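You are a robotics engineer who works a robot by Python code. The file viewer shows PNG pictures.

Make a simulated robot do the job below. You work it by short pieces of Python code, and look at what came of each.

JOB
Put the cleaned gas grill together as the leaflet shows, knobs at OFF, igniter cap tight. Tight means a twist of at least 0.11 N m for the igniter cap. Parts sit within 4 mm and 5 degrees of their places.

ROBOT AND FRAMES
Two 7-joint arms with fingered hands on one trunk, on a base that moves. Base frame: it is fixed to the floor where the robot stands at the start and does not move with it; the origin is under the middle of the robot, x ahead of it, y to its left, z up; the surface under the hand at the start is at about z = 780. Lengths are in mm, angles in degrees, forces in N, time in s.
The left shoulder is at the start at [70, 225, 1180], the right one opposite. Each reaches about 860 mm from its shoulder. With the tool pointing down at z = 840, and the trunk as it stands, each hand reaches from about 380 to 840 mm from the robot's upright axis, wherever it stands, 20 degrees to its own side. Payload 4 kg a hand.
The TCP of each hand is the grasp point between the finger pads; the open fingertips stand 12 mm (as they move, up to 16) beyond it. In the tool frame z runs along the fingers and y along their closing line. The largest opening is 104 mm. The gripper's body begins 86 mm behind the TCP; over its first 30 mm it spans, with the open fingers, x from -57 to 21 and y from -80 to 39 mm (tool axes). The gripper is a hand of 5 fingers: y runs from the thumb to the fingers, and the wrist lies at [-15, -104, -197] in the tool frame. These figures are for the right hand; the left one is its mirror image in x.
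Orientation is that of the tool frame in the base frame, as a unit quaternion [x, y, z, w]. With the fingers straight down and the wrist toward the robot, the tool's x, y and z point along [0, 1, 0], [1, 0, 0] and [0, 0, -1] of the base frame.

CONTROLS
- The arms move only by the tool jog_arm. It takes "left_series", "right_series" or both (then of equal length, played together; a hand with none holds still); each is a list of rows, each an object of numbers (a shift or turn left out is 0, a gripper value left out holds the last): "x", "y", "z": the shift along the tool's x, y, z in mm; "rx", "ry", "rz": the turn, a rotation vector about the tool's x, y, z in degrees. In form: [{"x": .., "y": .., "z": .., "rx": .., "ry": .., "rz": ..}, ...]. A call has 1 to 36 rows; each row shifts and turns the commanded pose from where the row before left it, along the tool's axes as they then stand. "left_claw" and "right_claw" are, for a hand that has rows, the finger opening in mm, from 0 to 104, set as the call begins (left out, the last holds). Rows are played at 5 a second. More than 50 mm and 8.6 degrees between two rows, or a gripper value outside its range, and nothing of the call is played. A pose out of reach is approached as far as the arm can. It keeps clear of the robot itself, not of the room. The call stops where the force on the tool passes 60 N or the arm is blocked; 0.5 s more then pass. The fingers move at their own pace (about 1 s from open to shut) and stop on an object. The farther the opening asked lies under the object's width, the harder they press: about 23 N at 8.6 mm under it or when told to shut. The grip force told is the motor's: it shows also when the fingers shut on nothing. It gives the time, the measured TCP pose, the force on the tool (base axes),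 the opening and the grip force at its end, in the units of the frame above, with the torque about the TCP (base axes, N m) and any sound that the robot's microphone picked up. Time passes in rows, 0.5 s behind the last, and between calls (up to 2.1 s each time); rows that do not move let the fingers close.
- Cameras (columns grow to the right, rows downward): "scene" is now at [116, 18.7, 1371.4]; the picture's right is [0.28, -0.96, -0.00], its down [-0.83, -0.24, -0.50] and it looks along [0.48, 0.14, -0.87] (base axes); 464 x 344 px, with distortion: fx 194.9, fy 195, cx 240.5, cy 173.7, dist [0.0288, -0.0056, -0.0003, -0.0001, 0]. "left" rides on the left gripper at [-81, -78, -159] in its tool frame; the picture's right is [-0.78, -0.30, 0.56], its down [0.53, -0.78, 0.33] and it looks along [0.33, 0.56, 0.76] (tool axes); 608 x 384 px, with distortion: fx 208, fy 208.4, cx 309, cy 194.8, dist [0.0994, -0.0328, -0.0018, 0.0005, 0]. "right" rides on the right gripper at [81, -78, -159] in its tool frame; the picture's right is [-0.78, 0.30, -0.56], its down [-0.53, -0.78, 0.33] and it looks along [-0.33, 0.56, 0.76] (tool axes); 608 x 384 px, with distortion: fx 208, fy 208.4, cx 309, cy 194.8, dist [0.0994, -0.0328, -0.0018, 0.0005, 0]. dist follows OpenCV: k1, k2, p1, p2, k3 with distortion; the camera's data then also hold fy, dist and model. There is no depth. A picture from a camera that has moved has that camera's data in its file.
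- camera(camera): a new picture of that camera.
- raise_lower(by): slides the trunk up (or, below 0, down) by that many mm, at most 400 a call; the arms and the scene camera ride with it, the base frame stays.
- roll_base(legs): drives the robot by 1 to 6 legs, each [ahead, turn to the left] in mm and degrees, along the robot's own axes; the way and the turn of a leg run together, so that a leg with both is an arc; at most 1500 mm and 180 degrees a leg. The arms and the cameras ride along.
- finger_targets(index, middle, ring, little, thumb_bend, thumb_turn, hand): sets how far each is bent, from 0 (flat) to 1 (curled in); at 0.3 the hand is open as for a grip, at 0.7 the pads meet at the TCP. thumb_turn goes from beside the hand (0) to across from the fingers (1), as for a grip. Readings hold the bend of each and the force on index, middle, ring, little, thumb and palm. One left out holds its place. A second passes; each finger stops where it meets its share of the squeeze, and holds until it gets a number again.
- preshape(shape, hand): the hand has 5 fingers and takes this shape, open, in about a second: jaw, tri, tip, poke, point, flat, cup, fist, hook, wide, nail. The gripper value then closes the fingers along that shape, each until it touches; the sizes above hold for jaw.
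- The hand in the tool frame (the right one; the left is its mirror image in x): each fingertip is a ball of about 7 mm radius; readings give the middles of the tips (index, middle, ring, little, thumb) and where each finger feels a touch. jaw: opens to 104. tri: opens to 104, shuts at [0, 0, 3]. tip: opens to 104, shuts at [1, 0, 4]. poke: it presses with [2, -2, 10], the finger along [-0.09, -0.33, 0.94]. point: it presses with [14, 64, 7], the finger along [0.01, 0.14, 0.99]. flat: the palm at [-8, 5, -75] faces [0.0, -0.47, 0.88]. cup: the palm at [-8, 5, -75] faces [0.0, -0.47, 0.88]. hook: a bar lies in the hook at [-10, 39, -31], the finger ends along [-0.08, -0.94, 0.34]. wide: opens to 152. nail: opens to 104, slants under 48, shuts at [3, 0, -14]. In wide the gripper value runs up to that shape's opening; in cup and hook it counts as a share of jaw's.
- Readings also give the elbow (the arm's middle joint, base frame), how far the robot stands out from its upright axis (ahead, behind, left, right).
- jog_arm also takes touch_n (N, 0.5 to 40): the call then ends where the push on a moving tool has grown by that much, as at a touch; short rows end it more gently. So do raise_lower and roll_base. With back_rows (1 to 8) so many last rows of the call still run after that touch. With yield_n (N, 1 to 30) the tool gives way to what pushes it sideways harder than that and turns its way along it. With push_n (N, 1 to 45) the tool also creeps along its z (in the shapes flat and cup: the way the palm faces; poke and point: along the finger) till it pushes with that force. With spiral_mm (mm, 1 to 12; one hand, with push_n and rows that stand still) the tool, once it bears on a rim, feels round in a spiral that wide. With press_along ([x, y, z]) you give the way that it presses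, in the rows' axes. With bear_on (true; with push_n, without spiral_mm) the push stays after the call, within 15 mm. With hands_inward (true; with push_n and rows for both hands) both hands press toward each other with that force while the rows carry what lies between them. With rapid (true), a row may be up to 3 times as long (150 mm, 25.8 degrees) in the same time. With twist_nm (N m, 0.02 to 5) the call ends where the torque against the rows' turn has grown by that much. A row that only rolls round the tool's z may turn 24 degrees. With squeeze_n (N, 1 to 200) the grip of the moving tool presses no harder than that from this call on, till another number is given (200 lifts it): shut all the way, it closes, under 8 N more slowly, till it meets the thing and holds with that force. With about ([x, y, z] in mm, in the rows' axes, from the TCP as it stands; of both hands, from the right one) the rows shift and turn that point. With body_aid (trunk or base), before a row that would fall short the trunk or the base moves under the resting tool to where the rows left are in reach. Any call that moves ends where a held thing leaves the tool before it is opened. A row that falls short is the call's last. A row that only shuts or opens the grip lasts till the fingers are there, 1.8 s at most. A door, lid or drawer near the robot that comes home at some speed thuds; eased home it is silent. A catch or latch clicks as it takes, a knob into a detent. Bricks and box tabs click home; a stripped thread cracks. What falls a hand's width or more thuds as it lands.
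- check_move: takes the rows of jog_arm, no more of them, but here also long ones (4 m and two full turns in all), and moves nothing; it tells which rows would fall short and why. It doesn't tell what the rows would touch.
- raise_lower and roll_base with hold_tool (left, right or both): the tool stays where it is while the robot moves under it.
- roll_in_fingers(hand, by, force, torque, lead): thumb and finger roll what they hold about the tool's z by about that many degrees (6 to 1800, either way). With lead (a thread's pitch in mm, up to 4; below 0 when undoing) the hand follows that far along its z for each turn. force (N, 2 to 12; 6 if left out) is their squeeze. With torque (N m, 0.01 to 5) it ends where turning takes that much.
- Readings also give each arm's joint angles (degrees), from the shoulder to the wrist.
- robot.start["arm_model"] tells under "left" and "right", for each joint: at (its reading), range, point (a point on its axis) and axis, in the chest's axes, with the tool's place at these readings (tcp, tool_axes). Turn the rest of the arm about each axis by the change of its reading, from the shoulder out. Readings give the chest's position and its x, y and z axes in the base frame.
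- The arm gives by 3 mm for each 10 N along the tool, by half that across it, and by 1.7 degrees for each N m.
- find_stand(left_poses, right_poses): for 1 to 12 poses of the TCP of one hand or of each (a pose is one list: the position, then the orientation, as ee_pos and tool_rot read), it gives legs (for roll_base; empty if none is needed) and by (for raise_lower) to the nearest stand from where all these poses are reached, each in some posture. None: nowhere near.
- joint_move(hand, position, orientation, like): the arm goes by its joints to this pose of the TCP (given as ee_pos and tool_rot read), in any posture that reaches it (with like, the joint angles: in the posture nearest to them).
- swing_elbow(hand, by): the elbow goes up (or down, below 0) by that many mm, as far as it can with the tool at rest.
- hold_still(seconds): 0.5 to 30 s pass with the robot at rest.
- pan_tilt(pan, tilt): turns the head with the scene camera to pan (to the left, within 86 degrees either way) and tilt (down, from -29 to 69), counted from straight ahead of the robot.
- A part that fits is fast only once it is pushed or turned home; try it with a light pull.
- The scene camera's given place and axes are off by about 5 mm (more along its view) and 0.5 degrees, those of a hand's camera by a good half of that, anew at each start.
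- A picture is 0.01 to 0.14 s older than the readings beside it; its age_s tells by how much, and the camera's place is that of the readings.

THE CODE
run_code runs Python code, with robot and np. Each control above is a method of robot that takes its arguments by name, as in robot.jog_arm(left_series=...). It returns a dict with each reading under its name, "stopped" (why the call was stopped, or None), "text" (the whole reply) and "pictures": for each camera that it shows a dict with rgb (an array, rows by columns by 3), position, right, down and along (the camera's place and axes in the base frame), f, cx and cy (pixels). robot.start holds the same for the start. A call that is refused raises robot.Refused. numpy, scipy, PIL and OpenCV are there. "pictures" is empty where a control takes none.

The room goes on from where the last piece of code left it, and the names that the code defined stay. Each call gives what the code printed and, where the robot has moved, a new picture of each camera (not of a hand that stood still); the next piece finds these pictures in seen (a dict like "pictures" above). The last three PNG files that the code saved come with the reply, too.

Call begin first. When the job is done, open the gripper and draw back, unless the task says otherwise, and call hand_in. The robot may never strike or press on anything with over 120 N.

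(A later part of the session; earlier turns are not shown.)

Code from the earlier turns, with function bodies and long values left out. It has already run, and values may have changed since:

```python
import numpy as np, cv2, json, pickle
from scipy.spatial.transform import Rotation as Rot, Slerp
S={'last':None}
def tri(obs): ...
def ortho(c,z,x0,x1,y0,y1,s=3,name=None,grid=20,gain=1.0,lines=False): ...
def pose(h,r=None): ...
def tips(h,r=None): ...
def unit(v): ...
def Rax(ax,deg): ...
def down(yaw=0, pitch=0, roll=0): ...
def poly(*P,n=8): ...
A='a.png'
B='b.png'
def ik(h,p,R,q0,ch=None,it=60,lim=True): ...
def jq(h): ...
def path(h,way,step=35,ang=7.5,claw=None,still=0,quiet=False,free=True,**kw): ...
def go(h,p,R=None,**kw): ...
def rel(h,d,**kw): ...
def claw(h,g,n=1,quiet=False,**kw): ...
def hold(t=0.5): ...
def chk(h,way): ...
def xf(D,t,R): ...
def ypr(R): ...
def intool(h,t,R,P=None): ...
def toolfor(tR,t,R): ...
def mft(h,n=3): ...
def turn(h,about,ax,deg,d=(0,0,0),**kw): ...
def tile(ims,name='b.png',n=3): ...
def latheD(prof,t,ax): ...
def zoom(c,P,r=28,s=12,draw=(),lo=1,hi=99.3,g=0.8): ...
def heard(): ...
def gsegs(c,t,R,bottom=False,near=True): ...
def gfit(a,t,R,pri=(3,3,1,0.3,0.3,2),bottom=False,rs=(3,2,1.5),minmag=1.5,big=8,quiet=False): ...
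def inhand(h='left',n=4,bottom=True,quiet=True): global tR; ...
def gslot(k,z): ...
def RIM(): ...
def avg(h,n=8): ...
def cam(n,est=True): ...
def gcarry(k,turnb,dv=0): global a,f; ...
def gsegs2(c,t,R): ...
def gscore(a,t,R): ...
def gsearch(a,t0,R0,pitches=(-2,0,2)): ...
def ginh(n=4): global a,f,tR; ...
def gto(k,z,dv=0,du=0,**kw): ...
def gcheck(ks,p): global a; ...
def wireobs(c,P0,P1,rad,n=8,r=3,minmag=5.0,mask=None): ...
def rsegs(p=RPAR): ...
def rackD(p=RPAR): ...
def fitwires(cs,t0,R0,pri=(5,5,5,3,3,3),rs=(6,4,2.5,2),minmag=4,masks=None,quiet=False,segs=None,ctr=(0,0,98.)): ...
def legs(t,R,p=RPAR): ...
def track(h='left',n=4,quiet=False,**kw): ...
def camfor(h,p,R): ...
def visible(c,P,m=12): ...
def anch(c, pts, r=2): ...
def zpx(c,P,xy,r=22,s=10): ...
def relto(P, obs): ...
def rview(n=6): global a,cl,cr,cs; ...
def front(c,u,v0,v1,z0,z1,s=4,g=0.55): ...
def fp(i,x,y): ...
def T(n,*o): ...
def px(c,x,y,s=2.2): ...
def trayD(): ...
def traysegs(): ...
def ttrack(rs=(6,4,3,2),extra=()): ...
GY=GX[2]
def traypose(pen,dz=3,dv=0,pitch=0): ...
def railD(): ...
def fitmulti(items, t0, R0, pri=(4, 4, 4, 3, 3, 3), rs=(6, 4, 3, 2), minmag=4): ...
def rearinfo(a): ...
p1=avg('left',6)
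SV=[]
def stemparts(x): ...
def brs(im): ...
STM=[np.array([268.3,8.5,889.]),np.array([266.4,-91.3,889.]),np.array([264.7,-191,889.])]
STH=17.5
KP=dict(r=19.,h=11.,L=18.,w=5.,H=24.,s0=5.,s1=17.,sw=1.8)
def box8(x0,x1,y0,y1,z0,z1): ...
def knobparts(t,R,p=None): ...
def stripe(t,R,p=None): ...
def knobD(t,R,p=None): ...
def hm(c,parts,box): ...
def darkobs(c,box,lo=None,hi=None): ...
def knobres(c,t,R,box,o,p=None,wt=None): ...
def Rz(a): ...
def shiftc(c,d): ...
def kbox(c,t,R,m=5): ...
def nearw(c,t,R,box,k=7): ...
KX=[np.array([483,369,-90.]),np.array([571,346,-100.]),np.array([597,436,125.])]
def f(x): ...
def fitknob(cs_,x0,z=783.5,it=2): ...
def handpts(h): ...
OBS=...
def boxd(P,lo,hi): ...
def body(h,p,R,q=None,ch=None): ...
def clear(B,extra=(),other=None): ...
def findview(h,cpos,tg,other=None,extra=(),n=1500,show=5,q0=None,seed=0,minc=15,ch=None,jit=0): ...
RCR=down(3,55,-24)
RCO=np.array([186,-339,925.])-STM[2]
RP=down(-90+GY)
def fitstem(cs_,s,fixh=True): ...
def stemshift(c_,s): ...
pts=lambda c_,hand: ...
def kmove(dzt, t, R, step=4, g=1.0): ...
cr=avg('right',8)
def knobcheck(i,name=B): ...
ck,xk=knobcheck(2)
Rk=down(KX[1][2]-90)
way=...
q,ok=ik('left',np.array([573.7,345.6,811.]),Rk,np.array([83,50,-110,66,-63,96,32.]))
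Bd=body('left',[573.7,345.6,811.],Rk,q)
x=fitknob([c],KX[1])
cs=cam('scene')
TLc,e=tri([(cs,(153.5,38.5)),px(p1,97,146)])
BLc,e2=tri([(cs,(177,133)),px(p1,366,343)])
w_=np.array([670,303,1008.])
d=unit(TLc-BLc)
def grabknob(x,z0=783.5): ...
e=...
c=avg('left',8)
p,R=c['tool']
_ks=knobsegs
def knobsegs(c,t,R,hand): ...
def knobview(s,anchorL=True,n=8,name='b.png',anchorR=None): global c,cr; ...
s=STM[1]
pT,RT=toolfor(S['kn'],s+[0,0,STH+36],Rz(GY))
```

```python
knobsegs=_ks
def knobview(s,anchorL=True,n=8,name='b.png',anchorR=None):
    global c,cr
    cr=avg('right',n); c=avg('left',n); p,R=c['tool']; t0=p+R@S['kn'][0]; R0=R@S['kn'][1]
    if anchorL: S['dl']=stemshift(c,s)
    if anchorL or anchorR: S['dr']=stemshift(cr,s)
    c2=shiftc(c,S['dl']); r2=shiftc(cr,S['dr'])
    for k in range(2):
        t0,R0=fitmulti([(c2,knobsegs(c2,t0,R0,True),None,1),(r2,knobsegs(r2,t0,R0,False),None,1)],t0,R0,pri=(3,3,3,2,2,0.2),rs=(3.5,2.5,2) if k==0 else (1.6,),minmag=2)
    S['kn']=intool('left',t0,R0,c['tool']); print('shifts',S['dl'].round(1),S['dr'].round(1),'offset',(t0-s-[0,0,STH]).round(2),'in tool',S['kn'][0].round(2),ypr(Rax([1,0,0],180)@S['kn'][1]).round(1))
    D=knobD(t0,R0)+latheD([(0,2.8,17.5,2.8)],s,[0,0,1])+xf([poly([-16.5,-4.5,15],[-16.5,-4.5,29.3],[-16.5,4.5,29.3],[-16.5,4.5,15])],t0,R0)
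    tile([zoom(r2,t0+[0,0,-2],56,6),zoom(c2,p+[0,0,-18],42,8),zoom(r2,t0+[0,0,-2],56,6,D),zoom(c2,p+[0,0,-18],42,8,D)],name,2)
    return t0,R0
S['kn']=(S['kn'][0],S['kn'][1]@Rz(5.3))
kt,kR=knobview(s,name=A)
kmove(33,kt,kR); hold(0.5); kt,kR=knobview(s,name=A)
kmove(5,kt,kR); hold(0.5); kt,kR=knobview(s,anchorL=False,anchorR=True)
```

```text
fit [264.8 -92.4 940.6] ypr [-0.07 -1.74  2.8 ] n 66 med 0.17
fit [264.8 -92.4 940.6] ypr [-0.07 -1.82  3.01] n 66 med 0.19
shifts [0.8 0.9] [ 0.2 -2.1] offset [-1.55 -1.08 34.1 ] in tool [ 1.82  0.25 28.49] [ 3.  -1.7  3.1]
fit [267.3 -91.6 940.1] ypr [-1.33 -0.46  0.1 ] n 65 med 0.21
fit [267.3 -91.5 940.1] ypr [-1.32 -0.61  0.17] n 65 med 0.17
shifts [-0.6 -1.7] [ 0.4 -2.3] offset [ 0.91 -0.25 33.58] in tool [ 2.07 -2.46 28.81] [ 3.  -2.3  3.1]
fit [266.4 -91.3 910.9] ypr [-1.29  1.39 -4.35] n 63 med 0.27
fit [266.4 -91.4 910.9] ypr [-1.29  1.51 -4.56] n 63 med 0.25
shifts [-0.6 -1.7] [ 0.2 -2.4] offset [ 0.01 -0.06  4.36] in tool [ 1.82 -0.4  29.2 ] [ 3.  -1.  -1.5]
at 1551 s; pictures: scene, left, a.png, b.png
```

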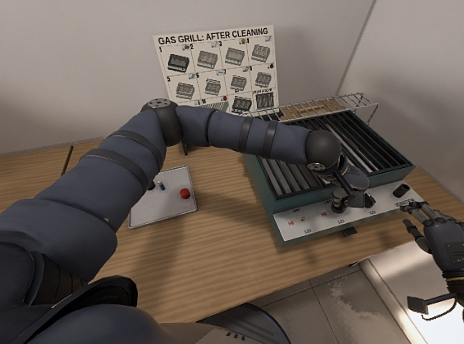

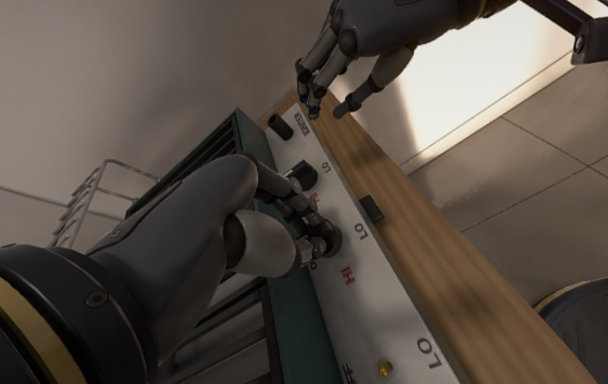

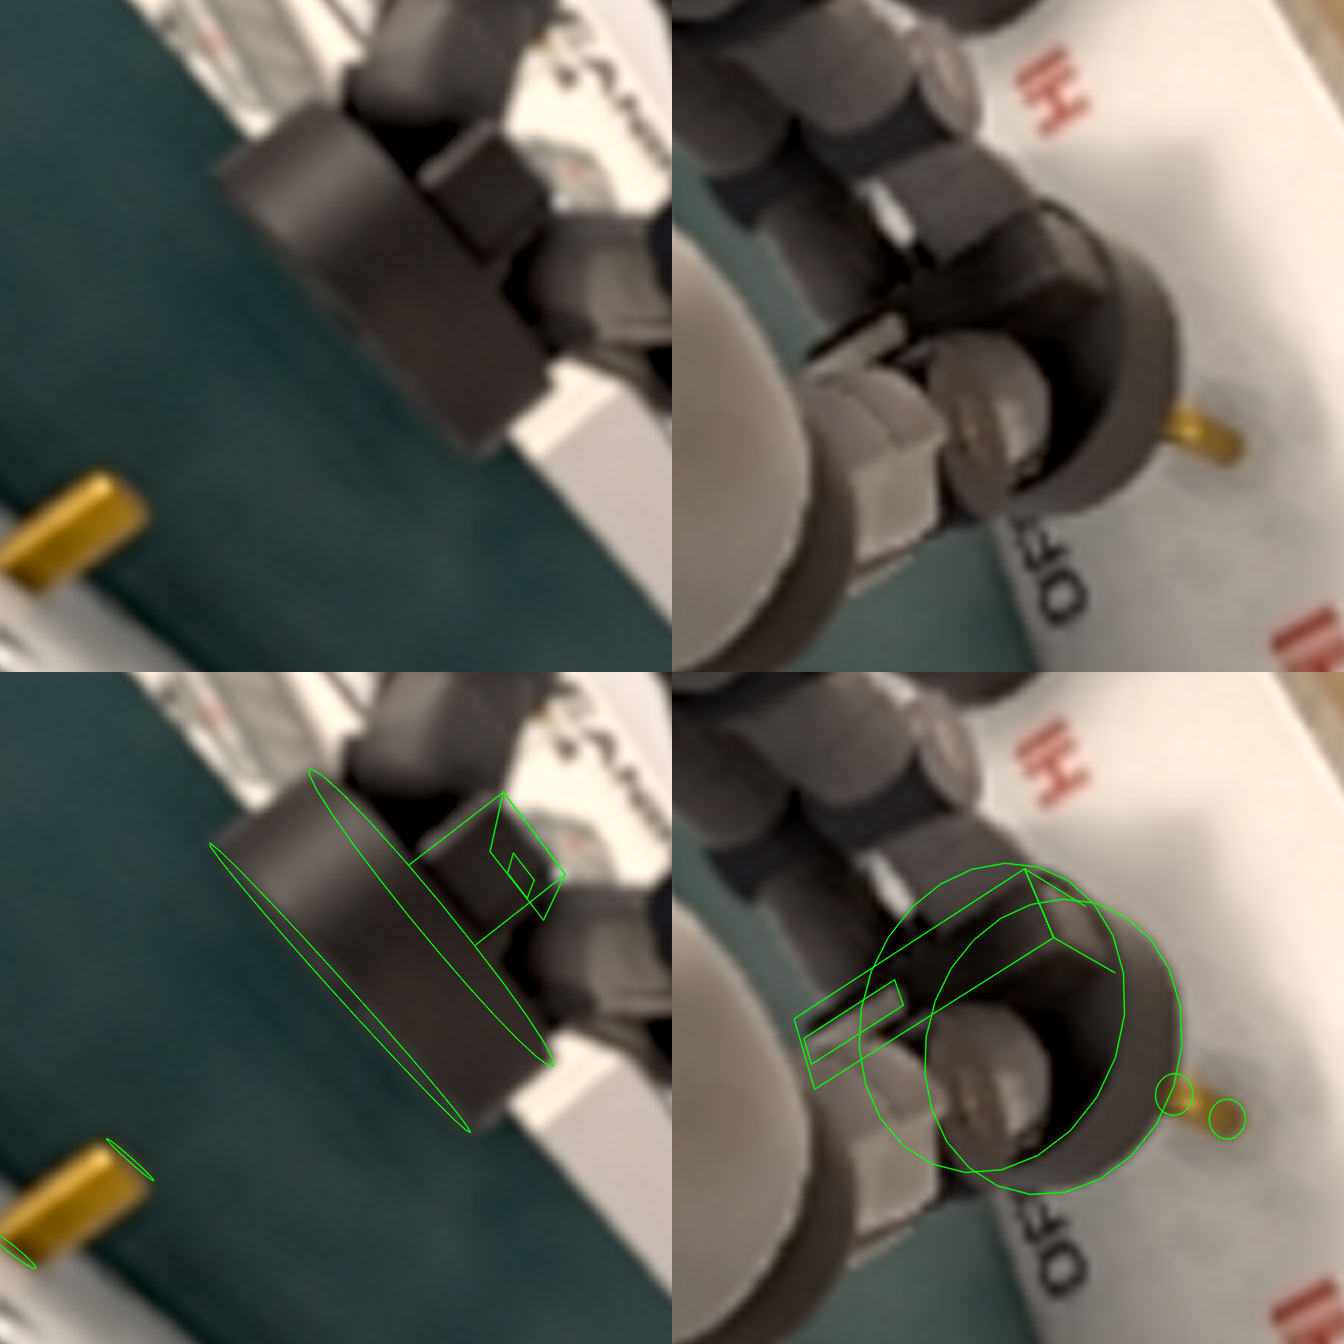

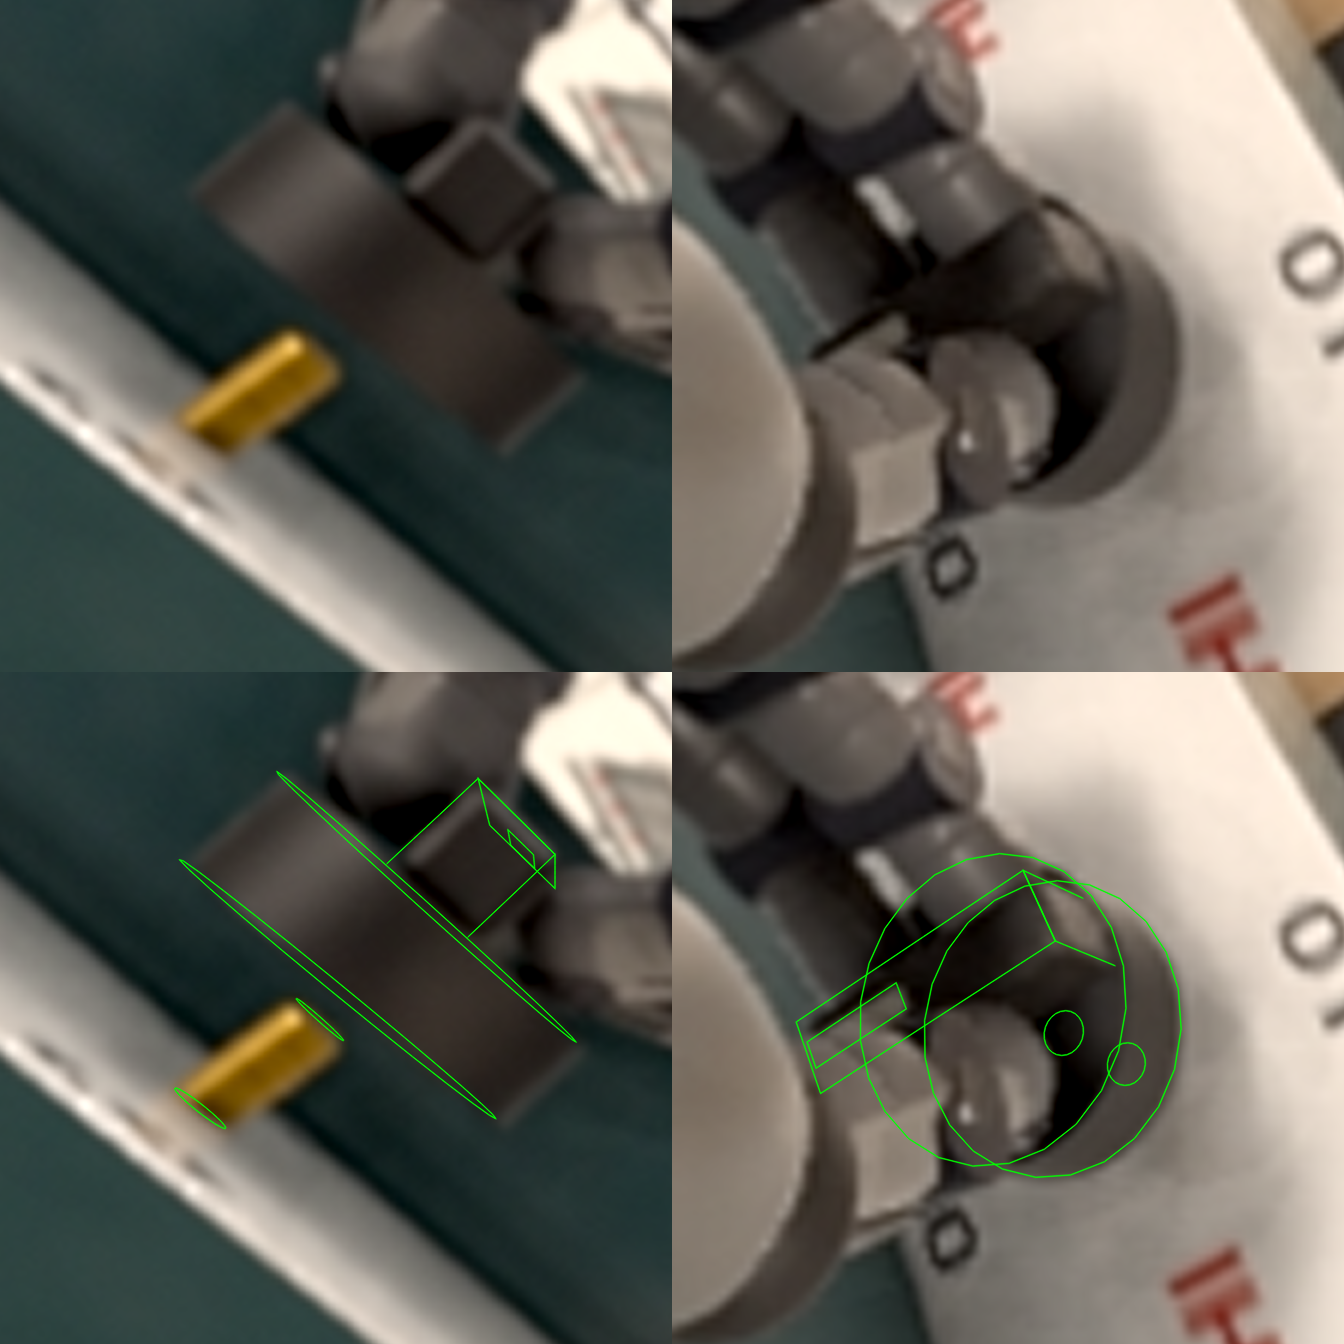

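```python
src='''
def hp(im,s=4):
    g=cv2.GaussianBlur(im[...,1].astype(np.float32),(0,0),s*0.5); b=cv2.GaussianBlur(g,(0,0),s*4); return (g-b)/(b+5)
def patch(c,P,r,s=4): return hp(ortho(c,889,P[0]-r,P[0]+r,P[1]-r,P[1]+r,s,grid=0),s)
def mktemplate(c,s0):
    return [(np.array(d,float),patch(c,s0+np.array(d,float),16)[24:-24,20:-20]) for d in ((-32,0,0),(0,33,0))]
def textshift(c,s,T):
    out=[]
    for d,t in T:
        m=cv2.matchTemplate(patch(c,s+d,16),t,cv2.TM_CCOEFF_NORMED); j,i=np.unravel_index(m.argmax(),m.shape)
        out.append([-(j-24)/4,-(i-20)/4,m.max()])
    return np.array(out)
def movec(c,d):
    c=dict(c); c['position']=c['position']+np.array(d,float)
    if 'tool' in c: c['tool']=(c['tool'][0]+np.array(d,float),c['tool'][1])
    return c
'''
open('lib15.py','a').write(src); exec(src)
cref=shiftc(ck,stemshift(ck,STM[1])); TT=mktemplate(cref,STM[1])
for nm,c_,s_ in (('SV1',SV[1],STM[1]),('SV0',SV[0],STM[0]),('SV2',SV[2],STM[2]),('p1',p1,STM[1])): print(nm,textshift(shiftc(c_,stemshift(c_,s_)),s_,TT).round(2).tolist())
def knobview(s,n=8,name='b.png',anchorR=True):
    global c,cr
    cr=avg('right',n); c=avg('left',n); ts=textshift(c,s,TT); print('text',ts.round(2).tolist()); ok=ts[:,2]>0.6
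    c2=movec(c,np.r_[-ts[ok,:2].mean(0),0]); p,R=c2['tool']; t0=p+R@S['kn'][0]; R0=R@S['kn'][1]
    if anchorR: S['dr']=stemshift(cr,s)
    r2=shiftc(cr,S['dr'])
    for k in range(2):
        t0,R0=fitmulti([(c2,knobsegs(c2,t0,R0,True),None,1),(r2,knobsegs(r2,t0,R0,False),None,1.5)],t0,R0,pri=(3,3,3,1,1,0.2),rs=(3.5,2.5,2) if k==0 else (1.6,),minmag=2)
    S['kn']=intool('left',t0,R0,c2['tool']); print('offset',(t0-s-[0,0,STH]).round(2),'in tool',S['kn'][0].round(2),ypr(Rax([1,0,0],180)@S['kn'][1]).round(1))
    D=knobD(t0,R0)+latheD([(0,2.8,17.5,2.8)],s,[0,0,1])+xf([poly([-16.5,-4.5,15],[-16.5,-4.5,29.3],[-16.5,4.5,29.3],[-16.5,4.5,15])],t0,R0)
    tile([zoom(r2,t0+[0,0,-2],56,6),zoom(c2,p+[0,0,-18],42,8),zoom(r2,t0+[0,0,-2],56,6,D),zoom(c2,p+[0,0,-18],42,8,D)],name,2)
    return t0,R0
S['kn']=(np.array([1.9,-0.3,28.6]),Rax([1,0,0],180)@Rot.from_euler('ZYX',[3,-1.8,3],degrees=True).as_matrix())
kt,kR=knobview(s)
```

```text
SV1 [[0.25, 0.5, 0.72], [0.5, 0.75, 0.68]]
SV0 [[0.25, 0.5, 0.72], [0.75, 1.0, 0.68]]
SV2 [[0.0, 0.25, 0.72], [0.25, 0.75, 0.68]]
p1 [[-0.25, 0.25, 0.71], [0.0, 0.25, 0.72]]
text [[0.25, 0.0, 0.76], [0.0, 0.0, 0.74]]
fit [266.5 -91.5 911.4] ypr [-1.25  0.1  -2.46] n 63 med 0.23
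fit [266.5 -91.5 911.4] ypr [-1.25 -0.17 -2.65] n 63 med 0.24
offset [ 0.12 -0.18  4.94] in tool [ 2.03 -0.27 28.61] [ 2.9 -2.6  0.4]
at 1551 s; pictures: b.png
```

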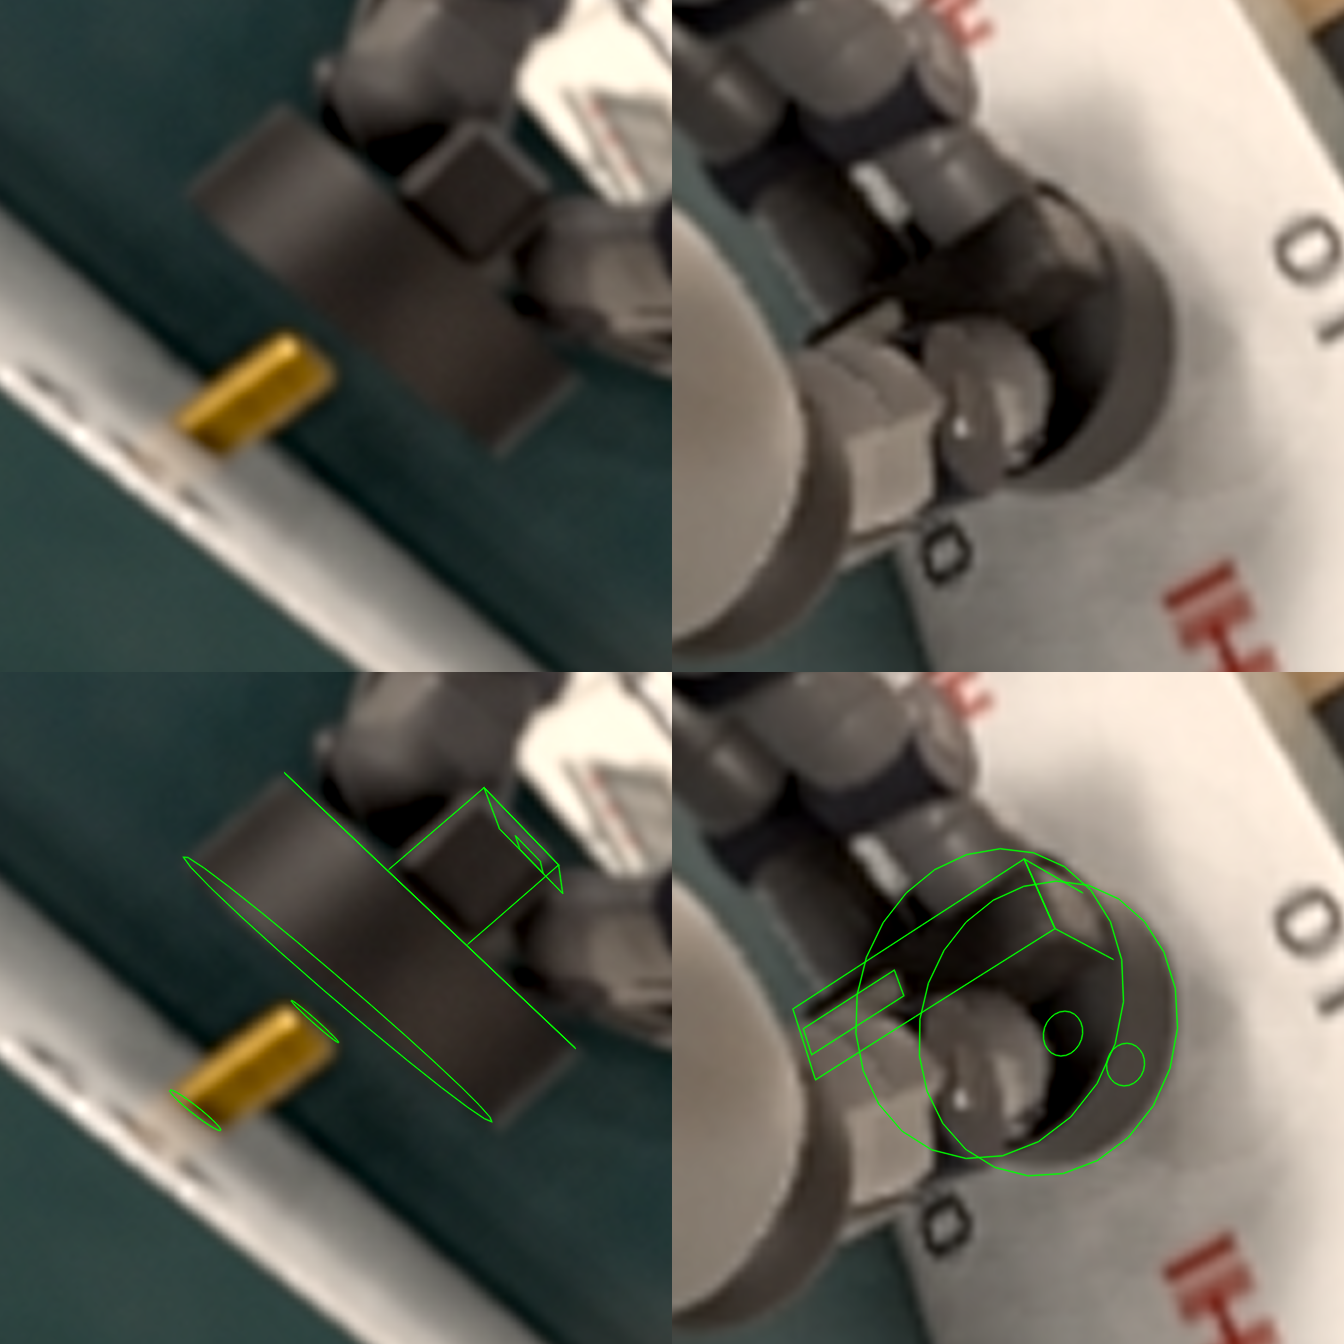

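```python
turn('left',kt,[1,0,0],1.5,d=(0,0.3,0),step=2,free=False)
z0=pose('left')[0][2]
r=rel('left',[0,0,-23],step=1.5,touch_n=4,free=False); F,Tq=mft('left',2); heard()
print('went',z0-pose('left')[0][2])
kt,kR=knobview(s,anchorR=False)
```

```text
L t 1551.4 stop: None | p [266.3 -90.7 940. ] z [-0.04 -0.03 -1.  ] y [-0.07 -1.    0.03] F [ 0.2 -0.3 -0.2] T [ 0.01 -0.02  0.  ] gap 5.1 grip 9.4 ff [4.0, 3.9, 0.1, 0.0, 7.8, 0.0] elb [ 454.  282. 1142.]
   >> left_touch: [[-8.1, 5.2, 3.9], [9.0, 4.8, 3.5], -, -, [0.0, -3.4, 2.2]] | left joints allow a turn about the tool's z of: [120.0, -130.0]
L t 1555.4 stop: stopped in row 16 (left hand): the force on the tool changed by as much as was asked; the commanded pose now lies on the row's line, as far along as the tool got | p [265.8 -90.4 920.7] z [-0.04 -0.03 -1.  ] y [-0.07 -1.    0.03] F [-0.1 -0.3  1.1] T [ 0.03 -0.05  0.  ] gap 5.1 grip 9.2 ff [4.0, 4.4, 0.1, 0.1, 8.7, 0.0] elb [ 453.  286. 1134.]
   >> left_touch: [[-8.7, 5.2, 3.9], [9.0, 5.2, 2.7], -, -, [0.0, -4.4, 3.4]] | left joints allow a turn about the tool's z of: [120.0, -130.0] | heard: snap | stopped in row 16 (left hand): the force on the tool changed by as much as was asked; the commanded pose now lies on the row's line, as far along as the tool got
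  F [ 1.54 -0.17  2.9 ] T [ 0.03 -0.03 -0.01] p [265.7 -90.3 920.6] cmd [265.8 -90.4 920.7]
went 19.399999999999977
text [[0.0, 1.0, 0.77], [0.0, 1.0, 0.7]]
fit [266.5 -91.5 892.3] ypr [-1.31 -0.63  0.26] n 66 med 0.18
fit [266.6 -91.4 892.3] ypr [-1.32 -0.84  0.41] n 66 med 0.17
offset [  0.18  -0.13 -14.19] in tool [ 2.11 -0.66 27.98] [ 2.9 -3.1  2.2]
at 1556 s; pictures: scene, left, b.png
```

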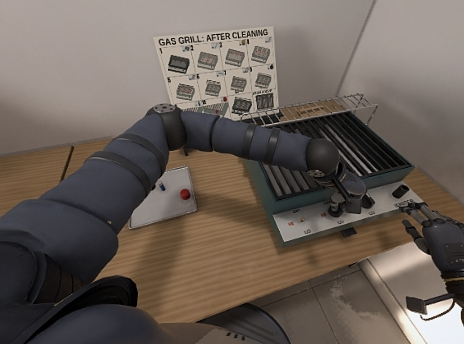

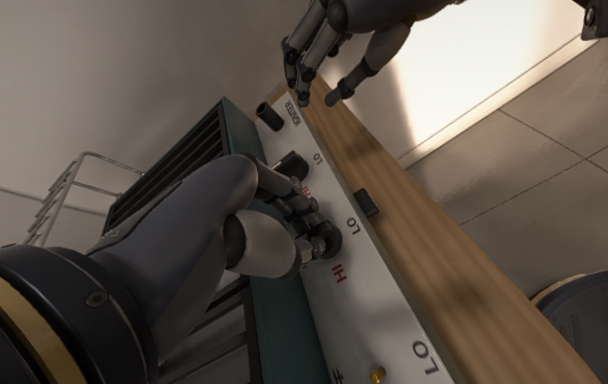

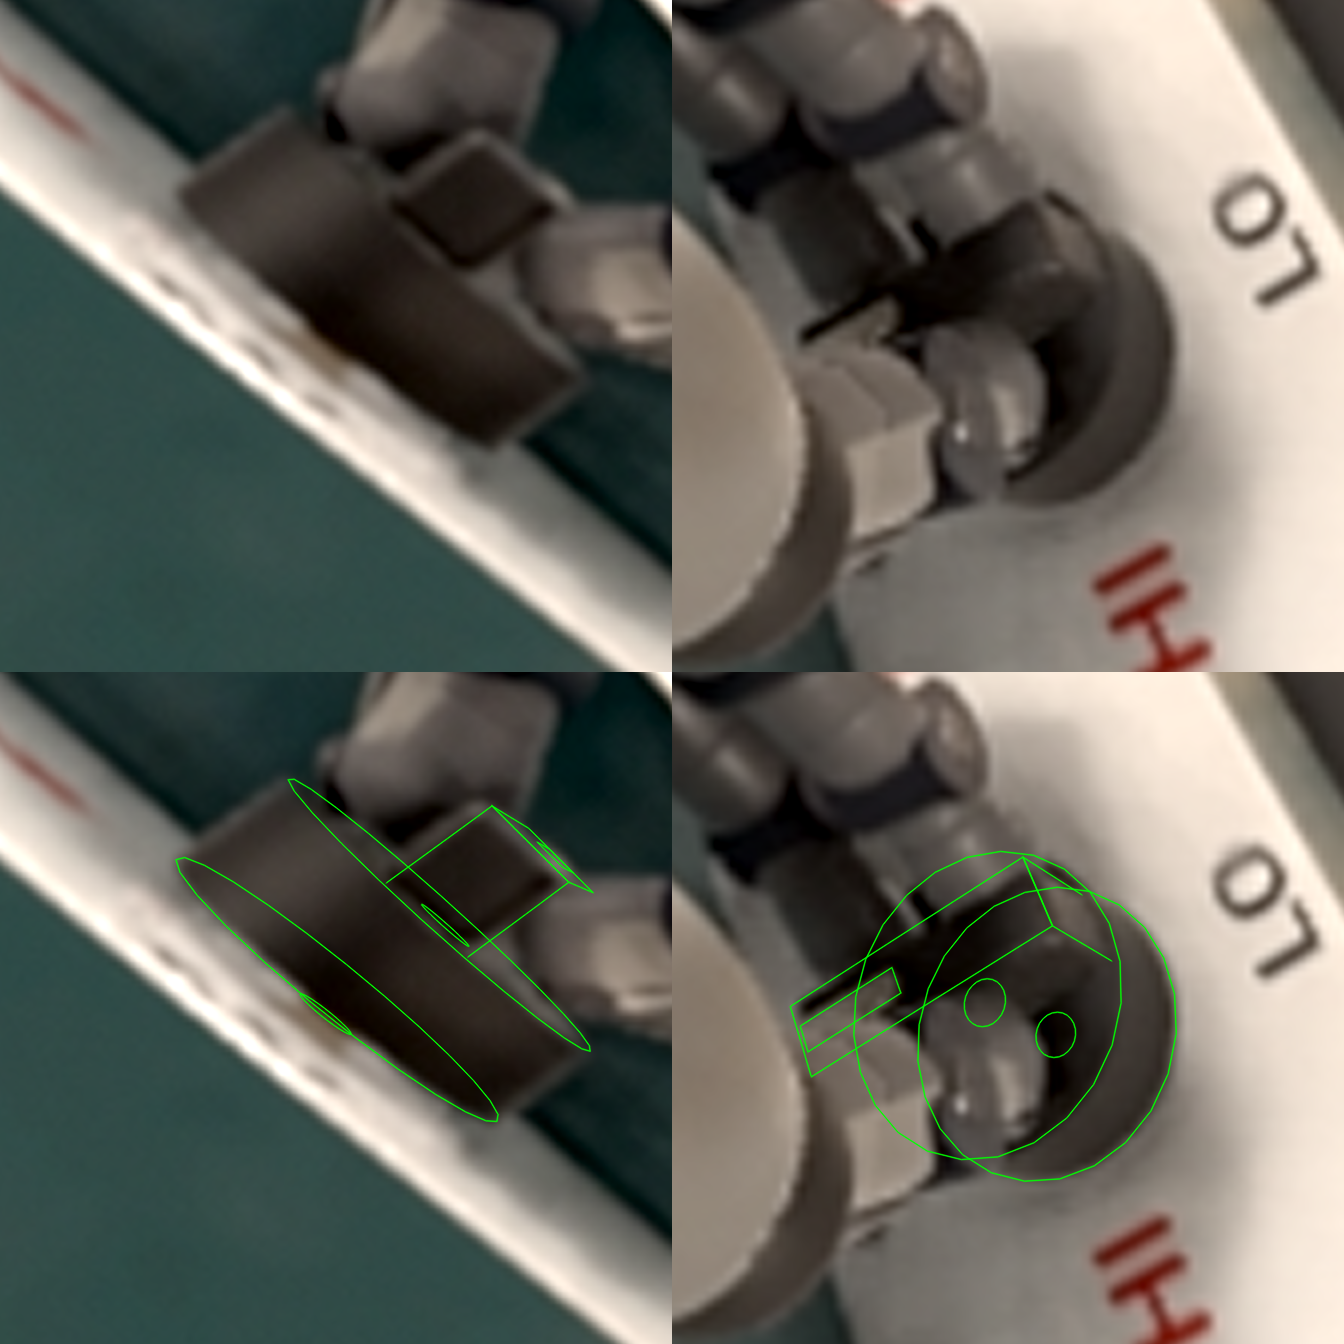

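```python
r=rel('left',[0,0,3],step=0.8,free=False,quiet=True); F,Tq=mft('left',2); heard()
claw('left',24,n=3,quiet=True)
rel('left',[0,0,25],step=6,quiet=True); rel('left',[-10,0,45],step=15,quiet=True)
ck2,xk2=knobcheck(1,A)
OBS.append(((248,-110,889),(286,-72,922)))
Rk=down(KX[2][2]-90)
way=[(np.array([400,200,1040.]),down(-25)),(np.array([570,430,960.]),down(30)),(np.array([602,437.3,890.]),Rk),(np.array([602,437.3,852.]),Rk)]
chk('left',way+[(np.array([602,437.3,811.]),Rk)])
print('right clearance',clear(body('right',STM[0]+RCO,RCR),(),body('left',STM[0]+[0,0,30],RP))); chk('right',[(STM[0]+RCO,RCR)])
path('left',way[:3],step=30,ang=6,quiet=True)
path('left',way[3:],step=15,ang=5,touch_n=6)
hold(0.5); c=avg('left',6); x=fitknob([c],KX[2]); print(tips('left').round(1))
tile([zoom(c,np.r_[x[:2],800],50,6,knobD(np.r_[KX[2][:2],783.5],Rz(KX[2][2]))),zoom(c,np.r_[x[:2],800],50,6)],B,2)
```

```text
F [ 0.23  0.39 -1.69] T [ 0.02 -0.04 -0.03] p [266.2 -90.4 921.2] cmd [265.8 -90.4 923.7]
knob [266.2 -90.8  -3.5] 14.6
every row is in reach
right clearance 30.04704876355421
every row is in reach
   (resync left [-178.5 -208.4  137.2] [ 0.4  0.2 61. ] )
L t 1582.0 stop: None | p [604.1 438.1 855.3] z [ 0.  0. -1.] y [0.73 0.69 0.  ] F [ 0.8 -0.2  1. ] T [-0.02 -0.01 -0.02] gap 25.0 grip 0.1 ff [0.0, 0.1, 0.0, 0.0, 0.0, 0.2] elb [ 407.  652. 1154.]
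   >> left joints allow a turn about the tool's z of: [80.0, -70.0]
knob [601.  436.  130.8] 115.6
[[623.4 445.3 851.4]
 [612.5 457.1 851.2]
 [581.5 451.6 911. ]
 [573.9 458.9 917.8]
 [589.2 424.9 852. ]]
at 1582 s; pictures: scene, left, a.png, b.png
```

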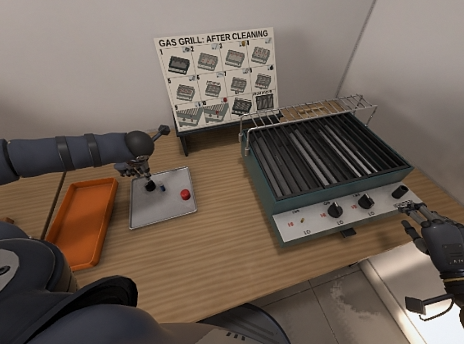

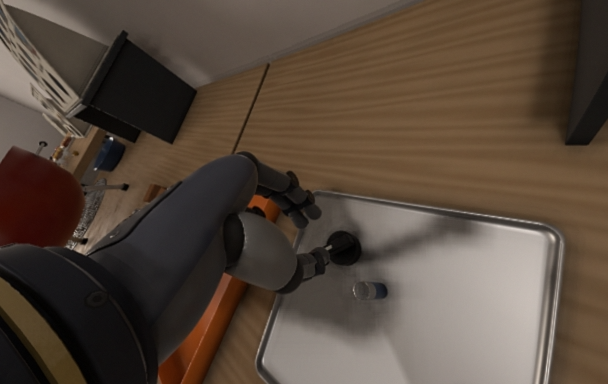

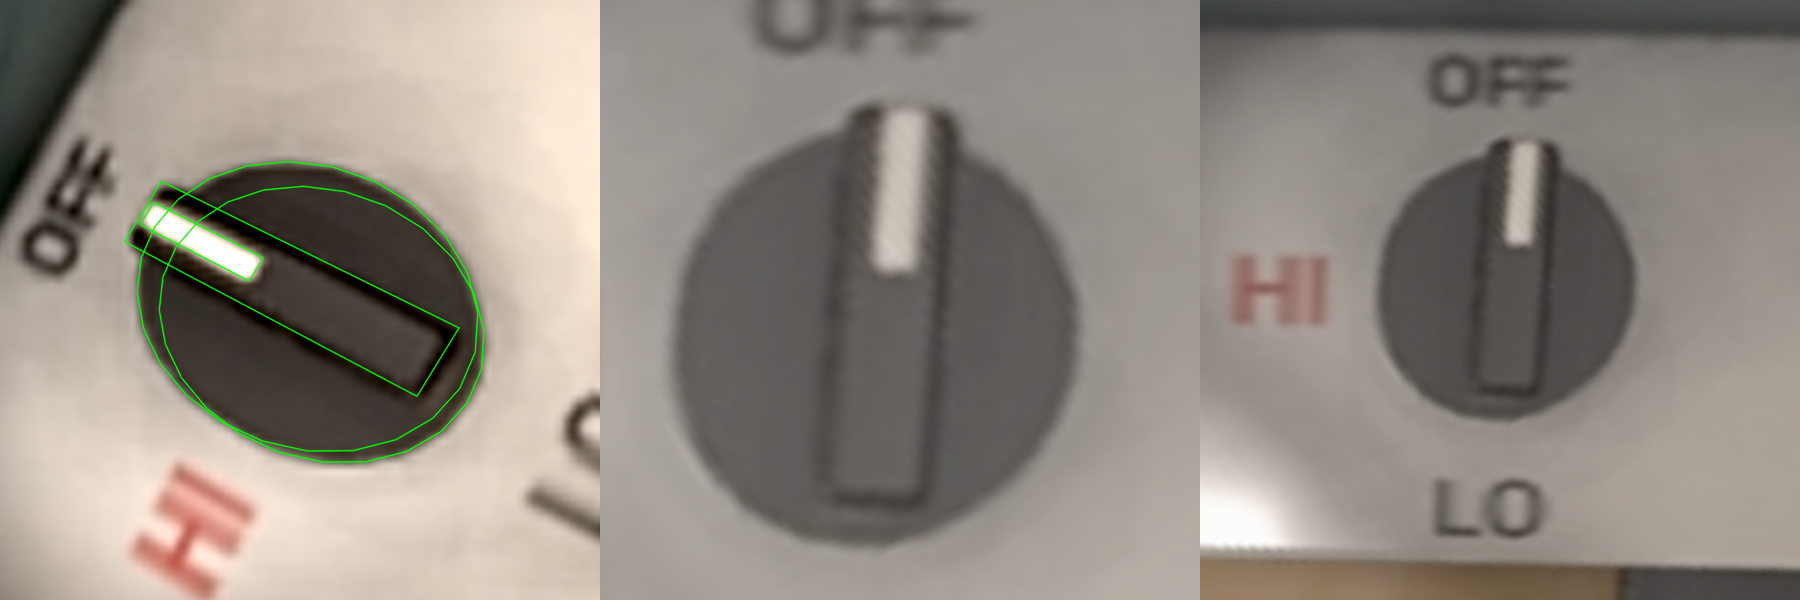

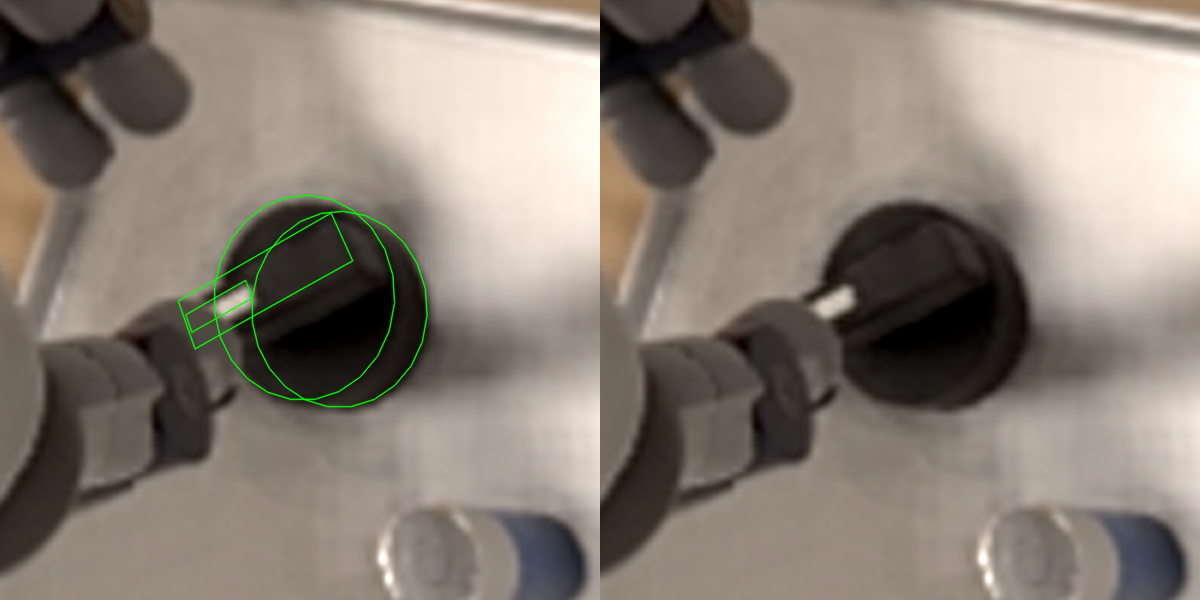

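```python
print(jq('left'))
go('right',STM[0]+RCO,RCR,step=20,quiet=True)
xk=np.array([601.6,436.6,133.])
r=grabknob(xk)
if r['stopped'] and abs(pose('left')[0][2]-811)<2.2:
    e=np.r_[xk[:2]-pose('left')[0][:2],0]
    rel('left',np.clip(e,-2,2)*0.7+[0,0,1.5],step=2,free=False,quiet=True)
    r=claw('left',0,n=3,squeeze_n=9); print(r['left_fingertips'])
    rel('left',[0,0,12],step=3,quiet=True); rel('left',[0,0,75],step=12); hold(0.5)
    print(np.mean([hold(0.5)['left_fingertips'] for i in range(3)],0).round(2)[[0,1,4]])
c=avg('left',8); p,R=c['tool']; tile([zoom(c,p+[0,0,-12],36,8),zoom(c,p+[0,0,-12],36,8,knobD(p+R@[0,-0.8,28.],R@Rax([1,0,0],180)))],B,2)
chk('left',[(np.array([560,420,960.]),down(20)),(np.array([400,280,1010.]),down(-50)),(np.array([290,170,1010.]),down(-85)),(np.array([266,8,1000.]),RP),(np.array([266,8,920.]),RP)])
```

```text
[ 69.   80.7 -91.3 113.1  44.8 -89.2 120.9]
tool [602.6 436.5 823.4]
L t 1589.7 stop: stopped in row 11 (left hand): the force on the tool changed by as much as was asked; the commanded pose now lies on the row's line, as far along as the tool got | p [604.  436.6 809.6] z [ 0. -0. -1.] y [0.73 0.68 0.  ] F [ 0.  -0.7  0.4] T [-0.02 -0.01  0.  ] gap 19.3 grip 0.0 ff [0.1, 0.3, 0.0, 0.2, 0.0, 0.1] elb [ 417.  638. 1148.]
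   >> left joints allow a turn about the tool's z of: [70.0, -70.0] | stopped in row 11 (left hand): the force on the tool changed by as much as was asked; the commanded pose now lies on the row's line, as far along as the tool got
L t 1591.8 stop: None | p [601.3 436.4 812.6] z [ 0. -0. -1.] y [0.73 0.68 0.  ] F [-0.3 -0.   0.1] T [ 0.01 -0.02  0.04] gap 5.3 grip 8.4 ff [5.3, 3.9, 0.1, 0.1, 9.0, 0.0] elb [ 416.  637. 1147.]
   >> left_mean force: [0.08, -0.08, 0.37] | left_touch: [[-8.9, 3.8, 4.6], [8.9, 5.5, 2.7], -, -, [-0.5, -4.8, 3.1]] | right_mean force: [-0.07, 0.09, -0.05] | left joints allow a turn about the tool's z of: [70.0, -70.0]
[[-10.2, 8.9, 4.0], [9.8, 10.7, 4.4], [24.5, -7.4, -60.9], [36.5, -7.4, -65.7], [-0.4, -11.1, 2.5]]
L t 1594.7 stop: None | p [599.8 438.7 898.8] z [ 0.01 -0.   -1.  ] y [0.73 0.68 0.  ] F [0.1 0.2 0. ] T [-0.04 -0.01  0.  ] gap 3.9 grip 9.6 ff [5.8, 3.5, 0.0, 0.0, 9.3, 0.0] elb [ 399.  658. 1168.]
   >> left_touch: [[-8.1, 3.6, 4.3], [9.2, 5.0, 3.9], -, -, [-1.2, -4.5, 2.9]] | left joints allow a turn about the tool's z of: [260.0, -70.0]
[[ -9.    9.    3.6]
 [  9.1   9.4   4.4]
 [ -0.4 -11.1   2.5]]
left hand would fall short: row 2, 3, 4, 5, 6 (row 2: joint 4 at its end (1 is at the shoulder); short by 15.0 mm and 5.0 degrees; another posture of the arm reaches the last pose; with body_aid the robot looks for a place from which the rows are in reach)
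at 1597 s; pictures: scene, right, left, b.png
```

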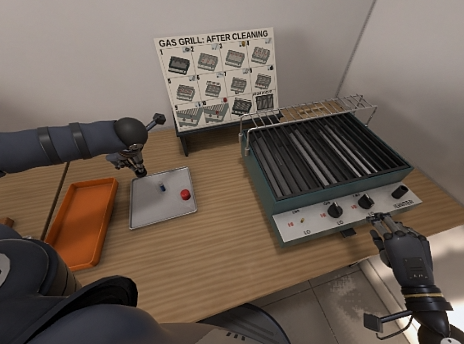

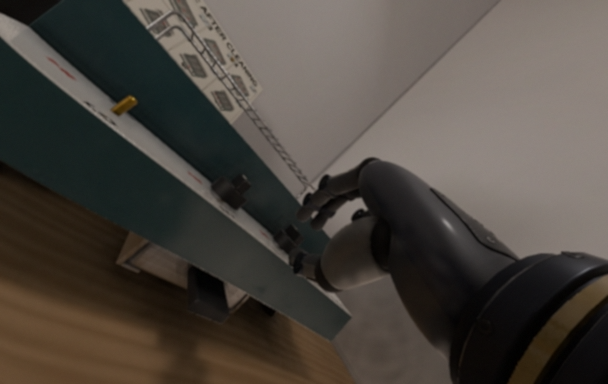

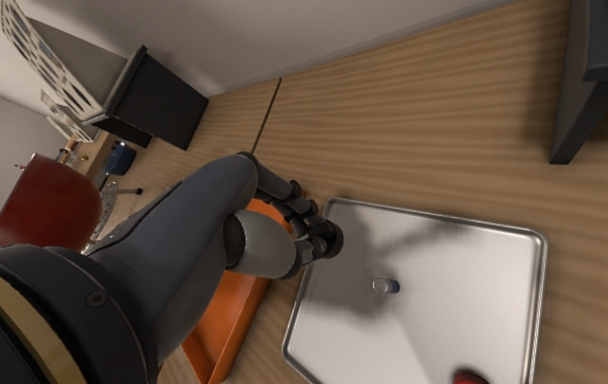

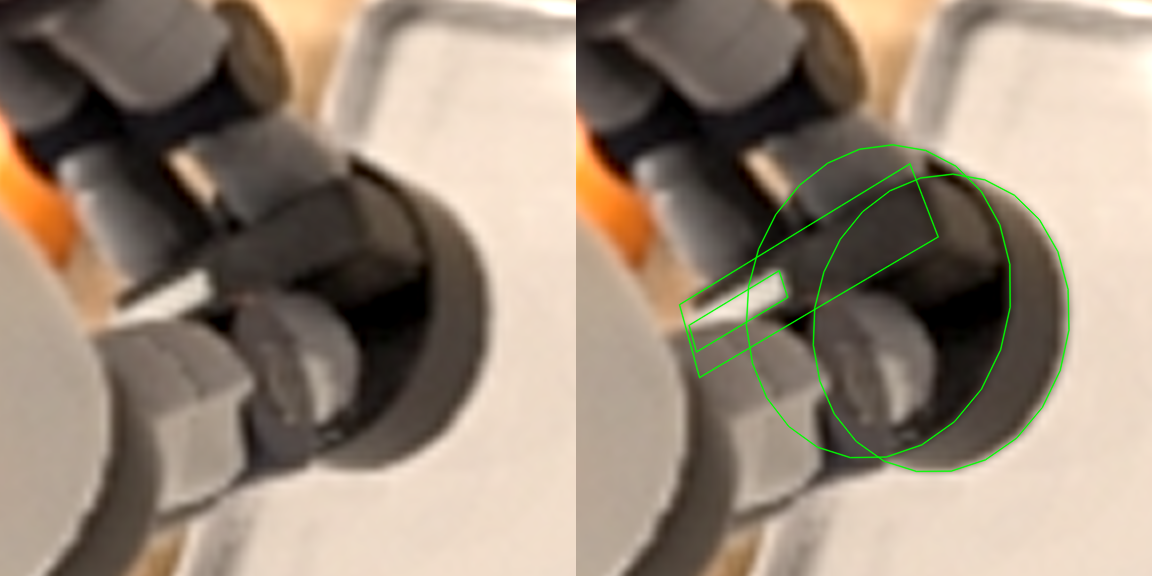

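```python
s=STM[0]; S['kn']=(np.array([0.8,-0.8,28.7]),Rax([1,0,0],180)@Rz(-3.3))
pT,RT=toolfor(S['kn'],s+[0,0,STH+30],Rz(GY))
way=[(np.array([590,420,950.]),down(20)),(np.array([560,340,990.]),down(-50)),(np.array([470,220,1010.]),down(-88)),(np.array([290,60,1010.]),RP),(pT+[0,0,35],RT)]
r=chk('left',way+[(pT,RT),(pT-[0,0,46],RT)])
if 'every row' in r['text']:
    path('left',way,step=28,ang=6)
    go('left',pT,RT,step=8,still=1,quiet=True); hold(0.5)
    kt,kR=knobview(s,name=A)
    kmove(5,kt,kR); hold(0.5); kt,kR=knobview(s)
```

```text
every row is in reach
L t 1604.2 stop: None | p [267.5   7.4 999. ] z [ 0.    0.01 -1.  ] y [ 0.04 -1.   -0.01] F [ 0.2  0.7 -0.1] T [0.   0.02 0.01] gap 2.6 grip 9.0 ff [4.9, 4.2, 0.0, 0.1, 9.1, 0.0] elb [ 480.  344. 1176.]
   >> left_touch: [[-9.3, 4.5, 5.9], [8.4, 5.4, 4.1], -, -, [-1.5, -4.5, 3.7]] | left joints allow a turn about the tool's z of: [210.0, -130.0]
text [[0.25, 0.75, 0.75], [0.25, 1.0, 0.71]]
fit [266.6   7.2 934.4] ypr [-1.49 -1.27  0.69] n 66 med 0.26
fit [266.6   7.2 934.4] ypr [-1.5  -1.55  0.82] n 66 med 0.24
offset [-1.66 -1.33 27.88] in tool [ 0.8  -0.63 29.29] [-3.3 -1.4  0.7]
text [[0.25, 1.0, 0.76], [0.25, 1.25, 0.7]]
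fit [268.3   9.8 912.2] ypr [-1.04  0.02  1.49] n 66 med 0.29
fit [268.3   9.8 912.2] ypr [-1.04 -0.02  1.62] n 66 med 0.25
offset [0.04 1.3  5.73] in tool [ 0.86 -1.3  29.14] [-3.3 -1.5  2.1]
at 1608 s; pictures: scene, left, a.png, b.png
```

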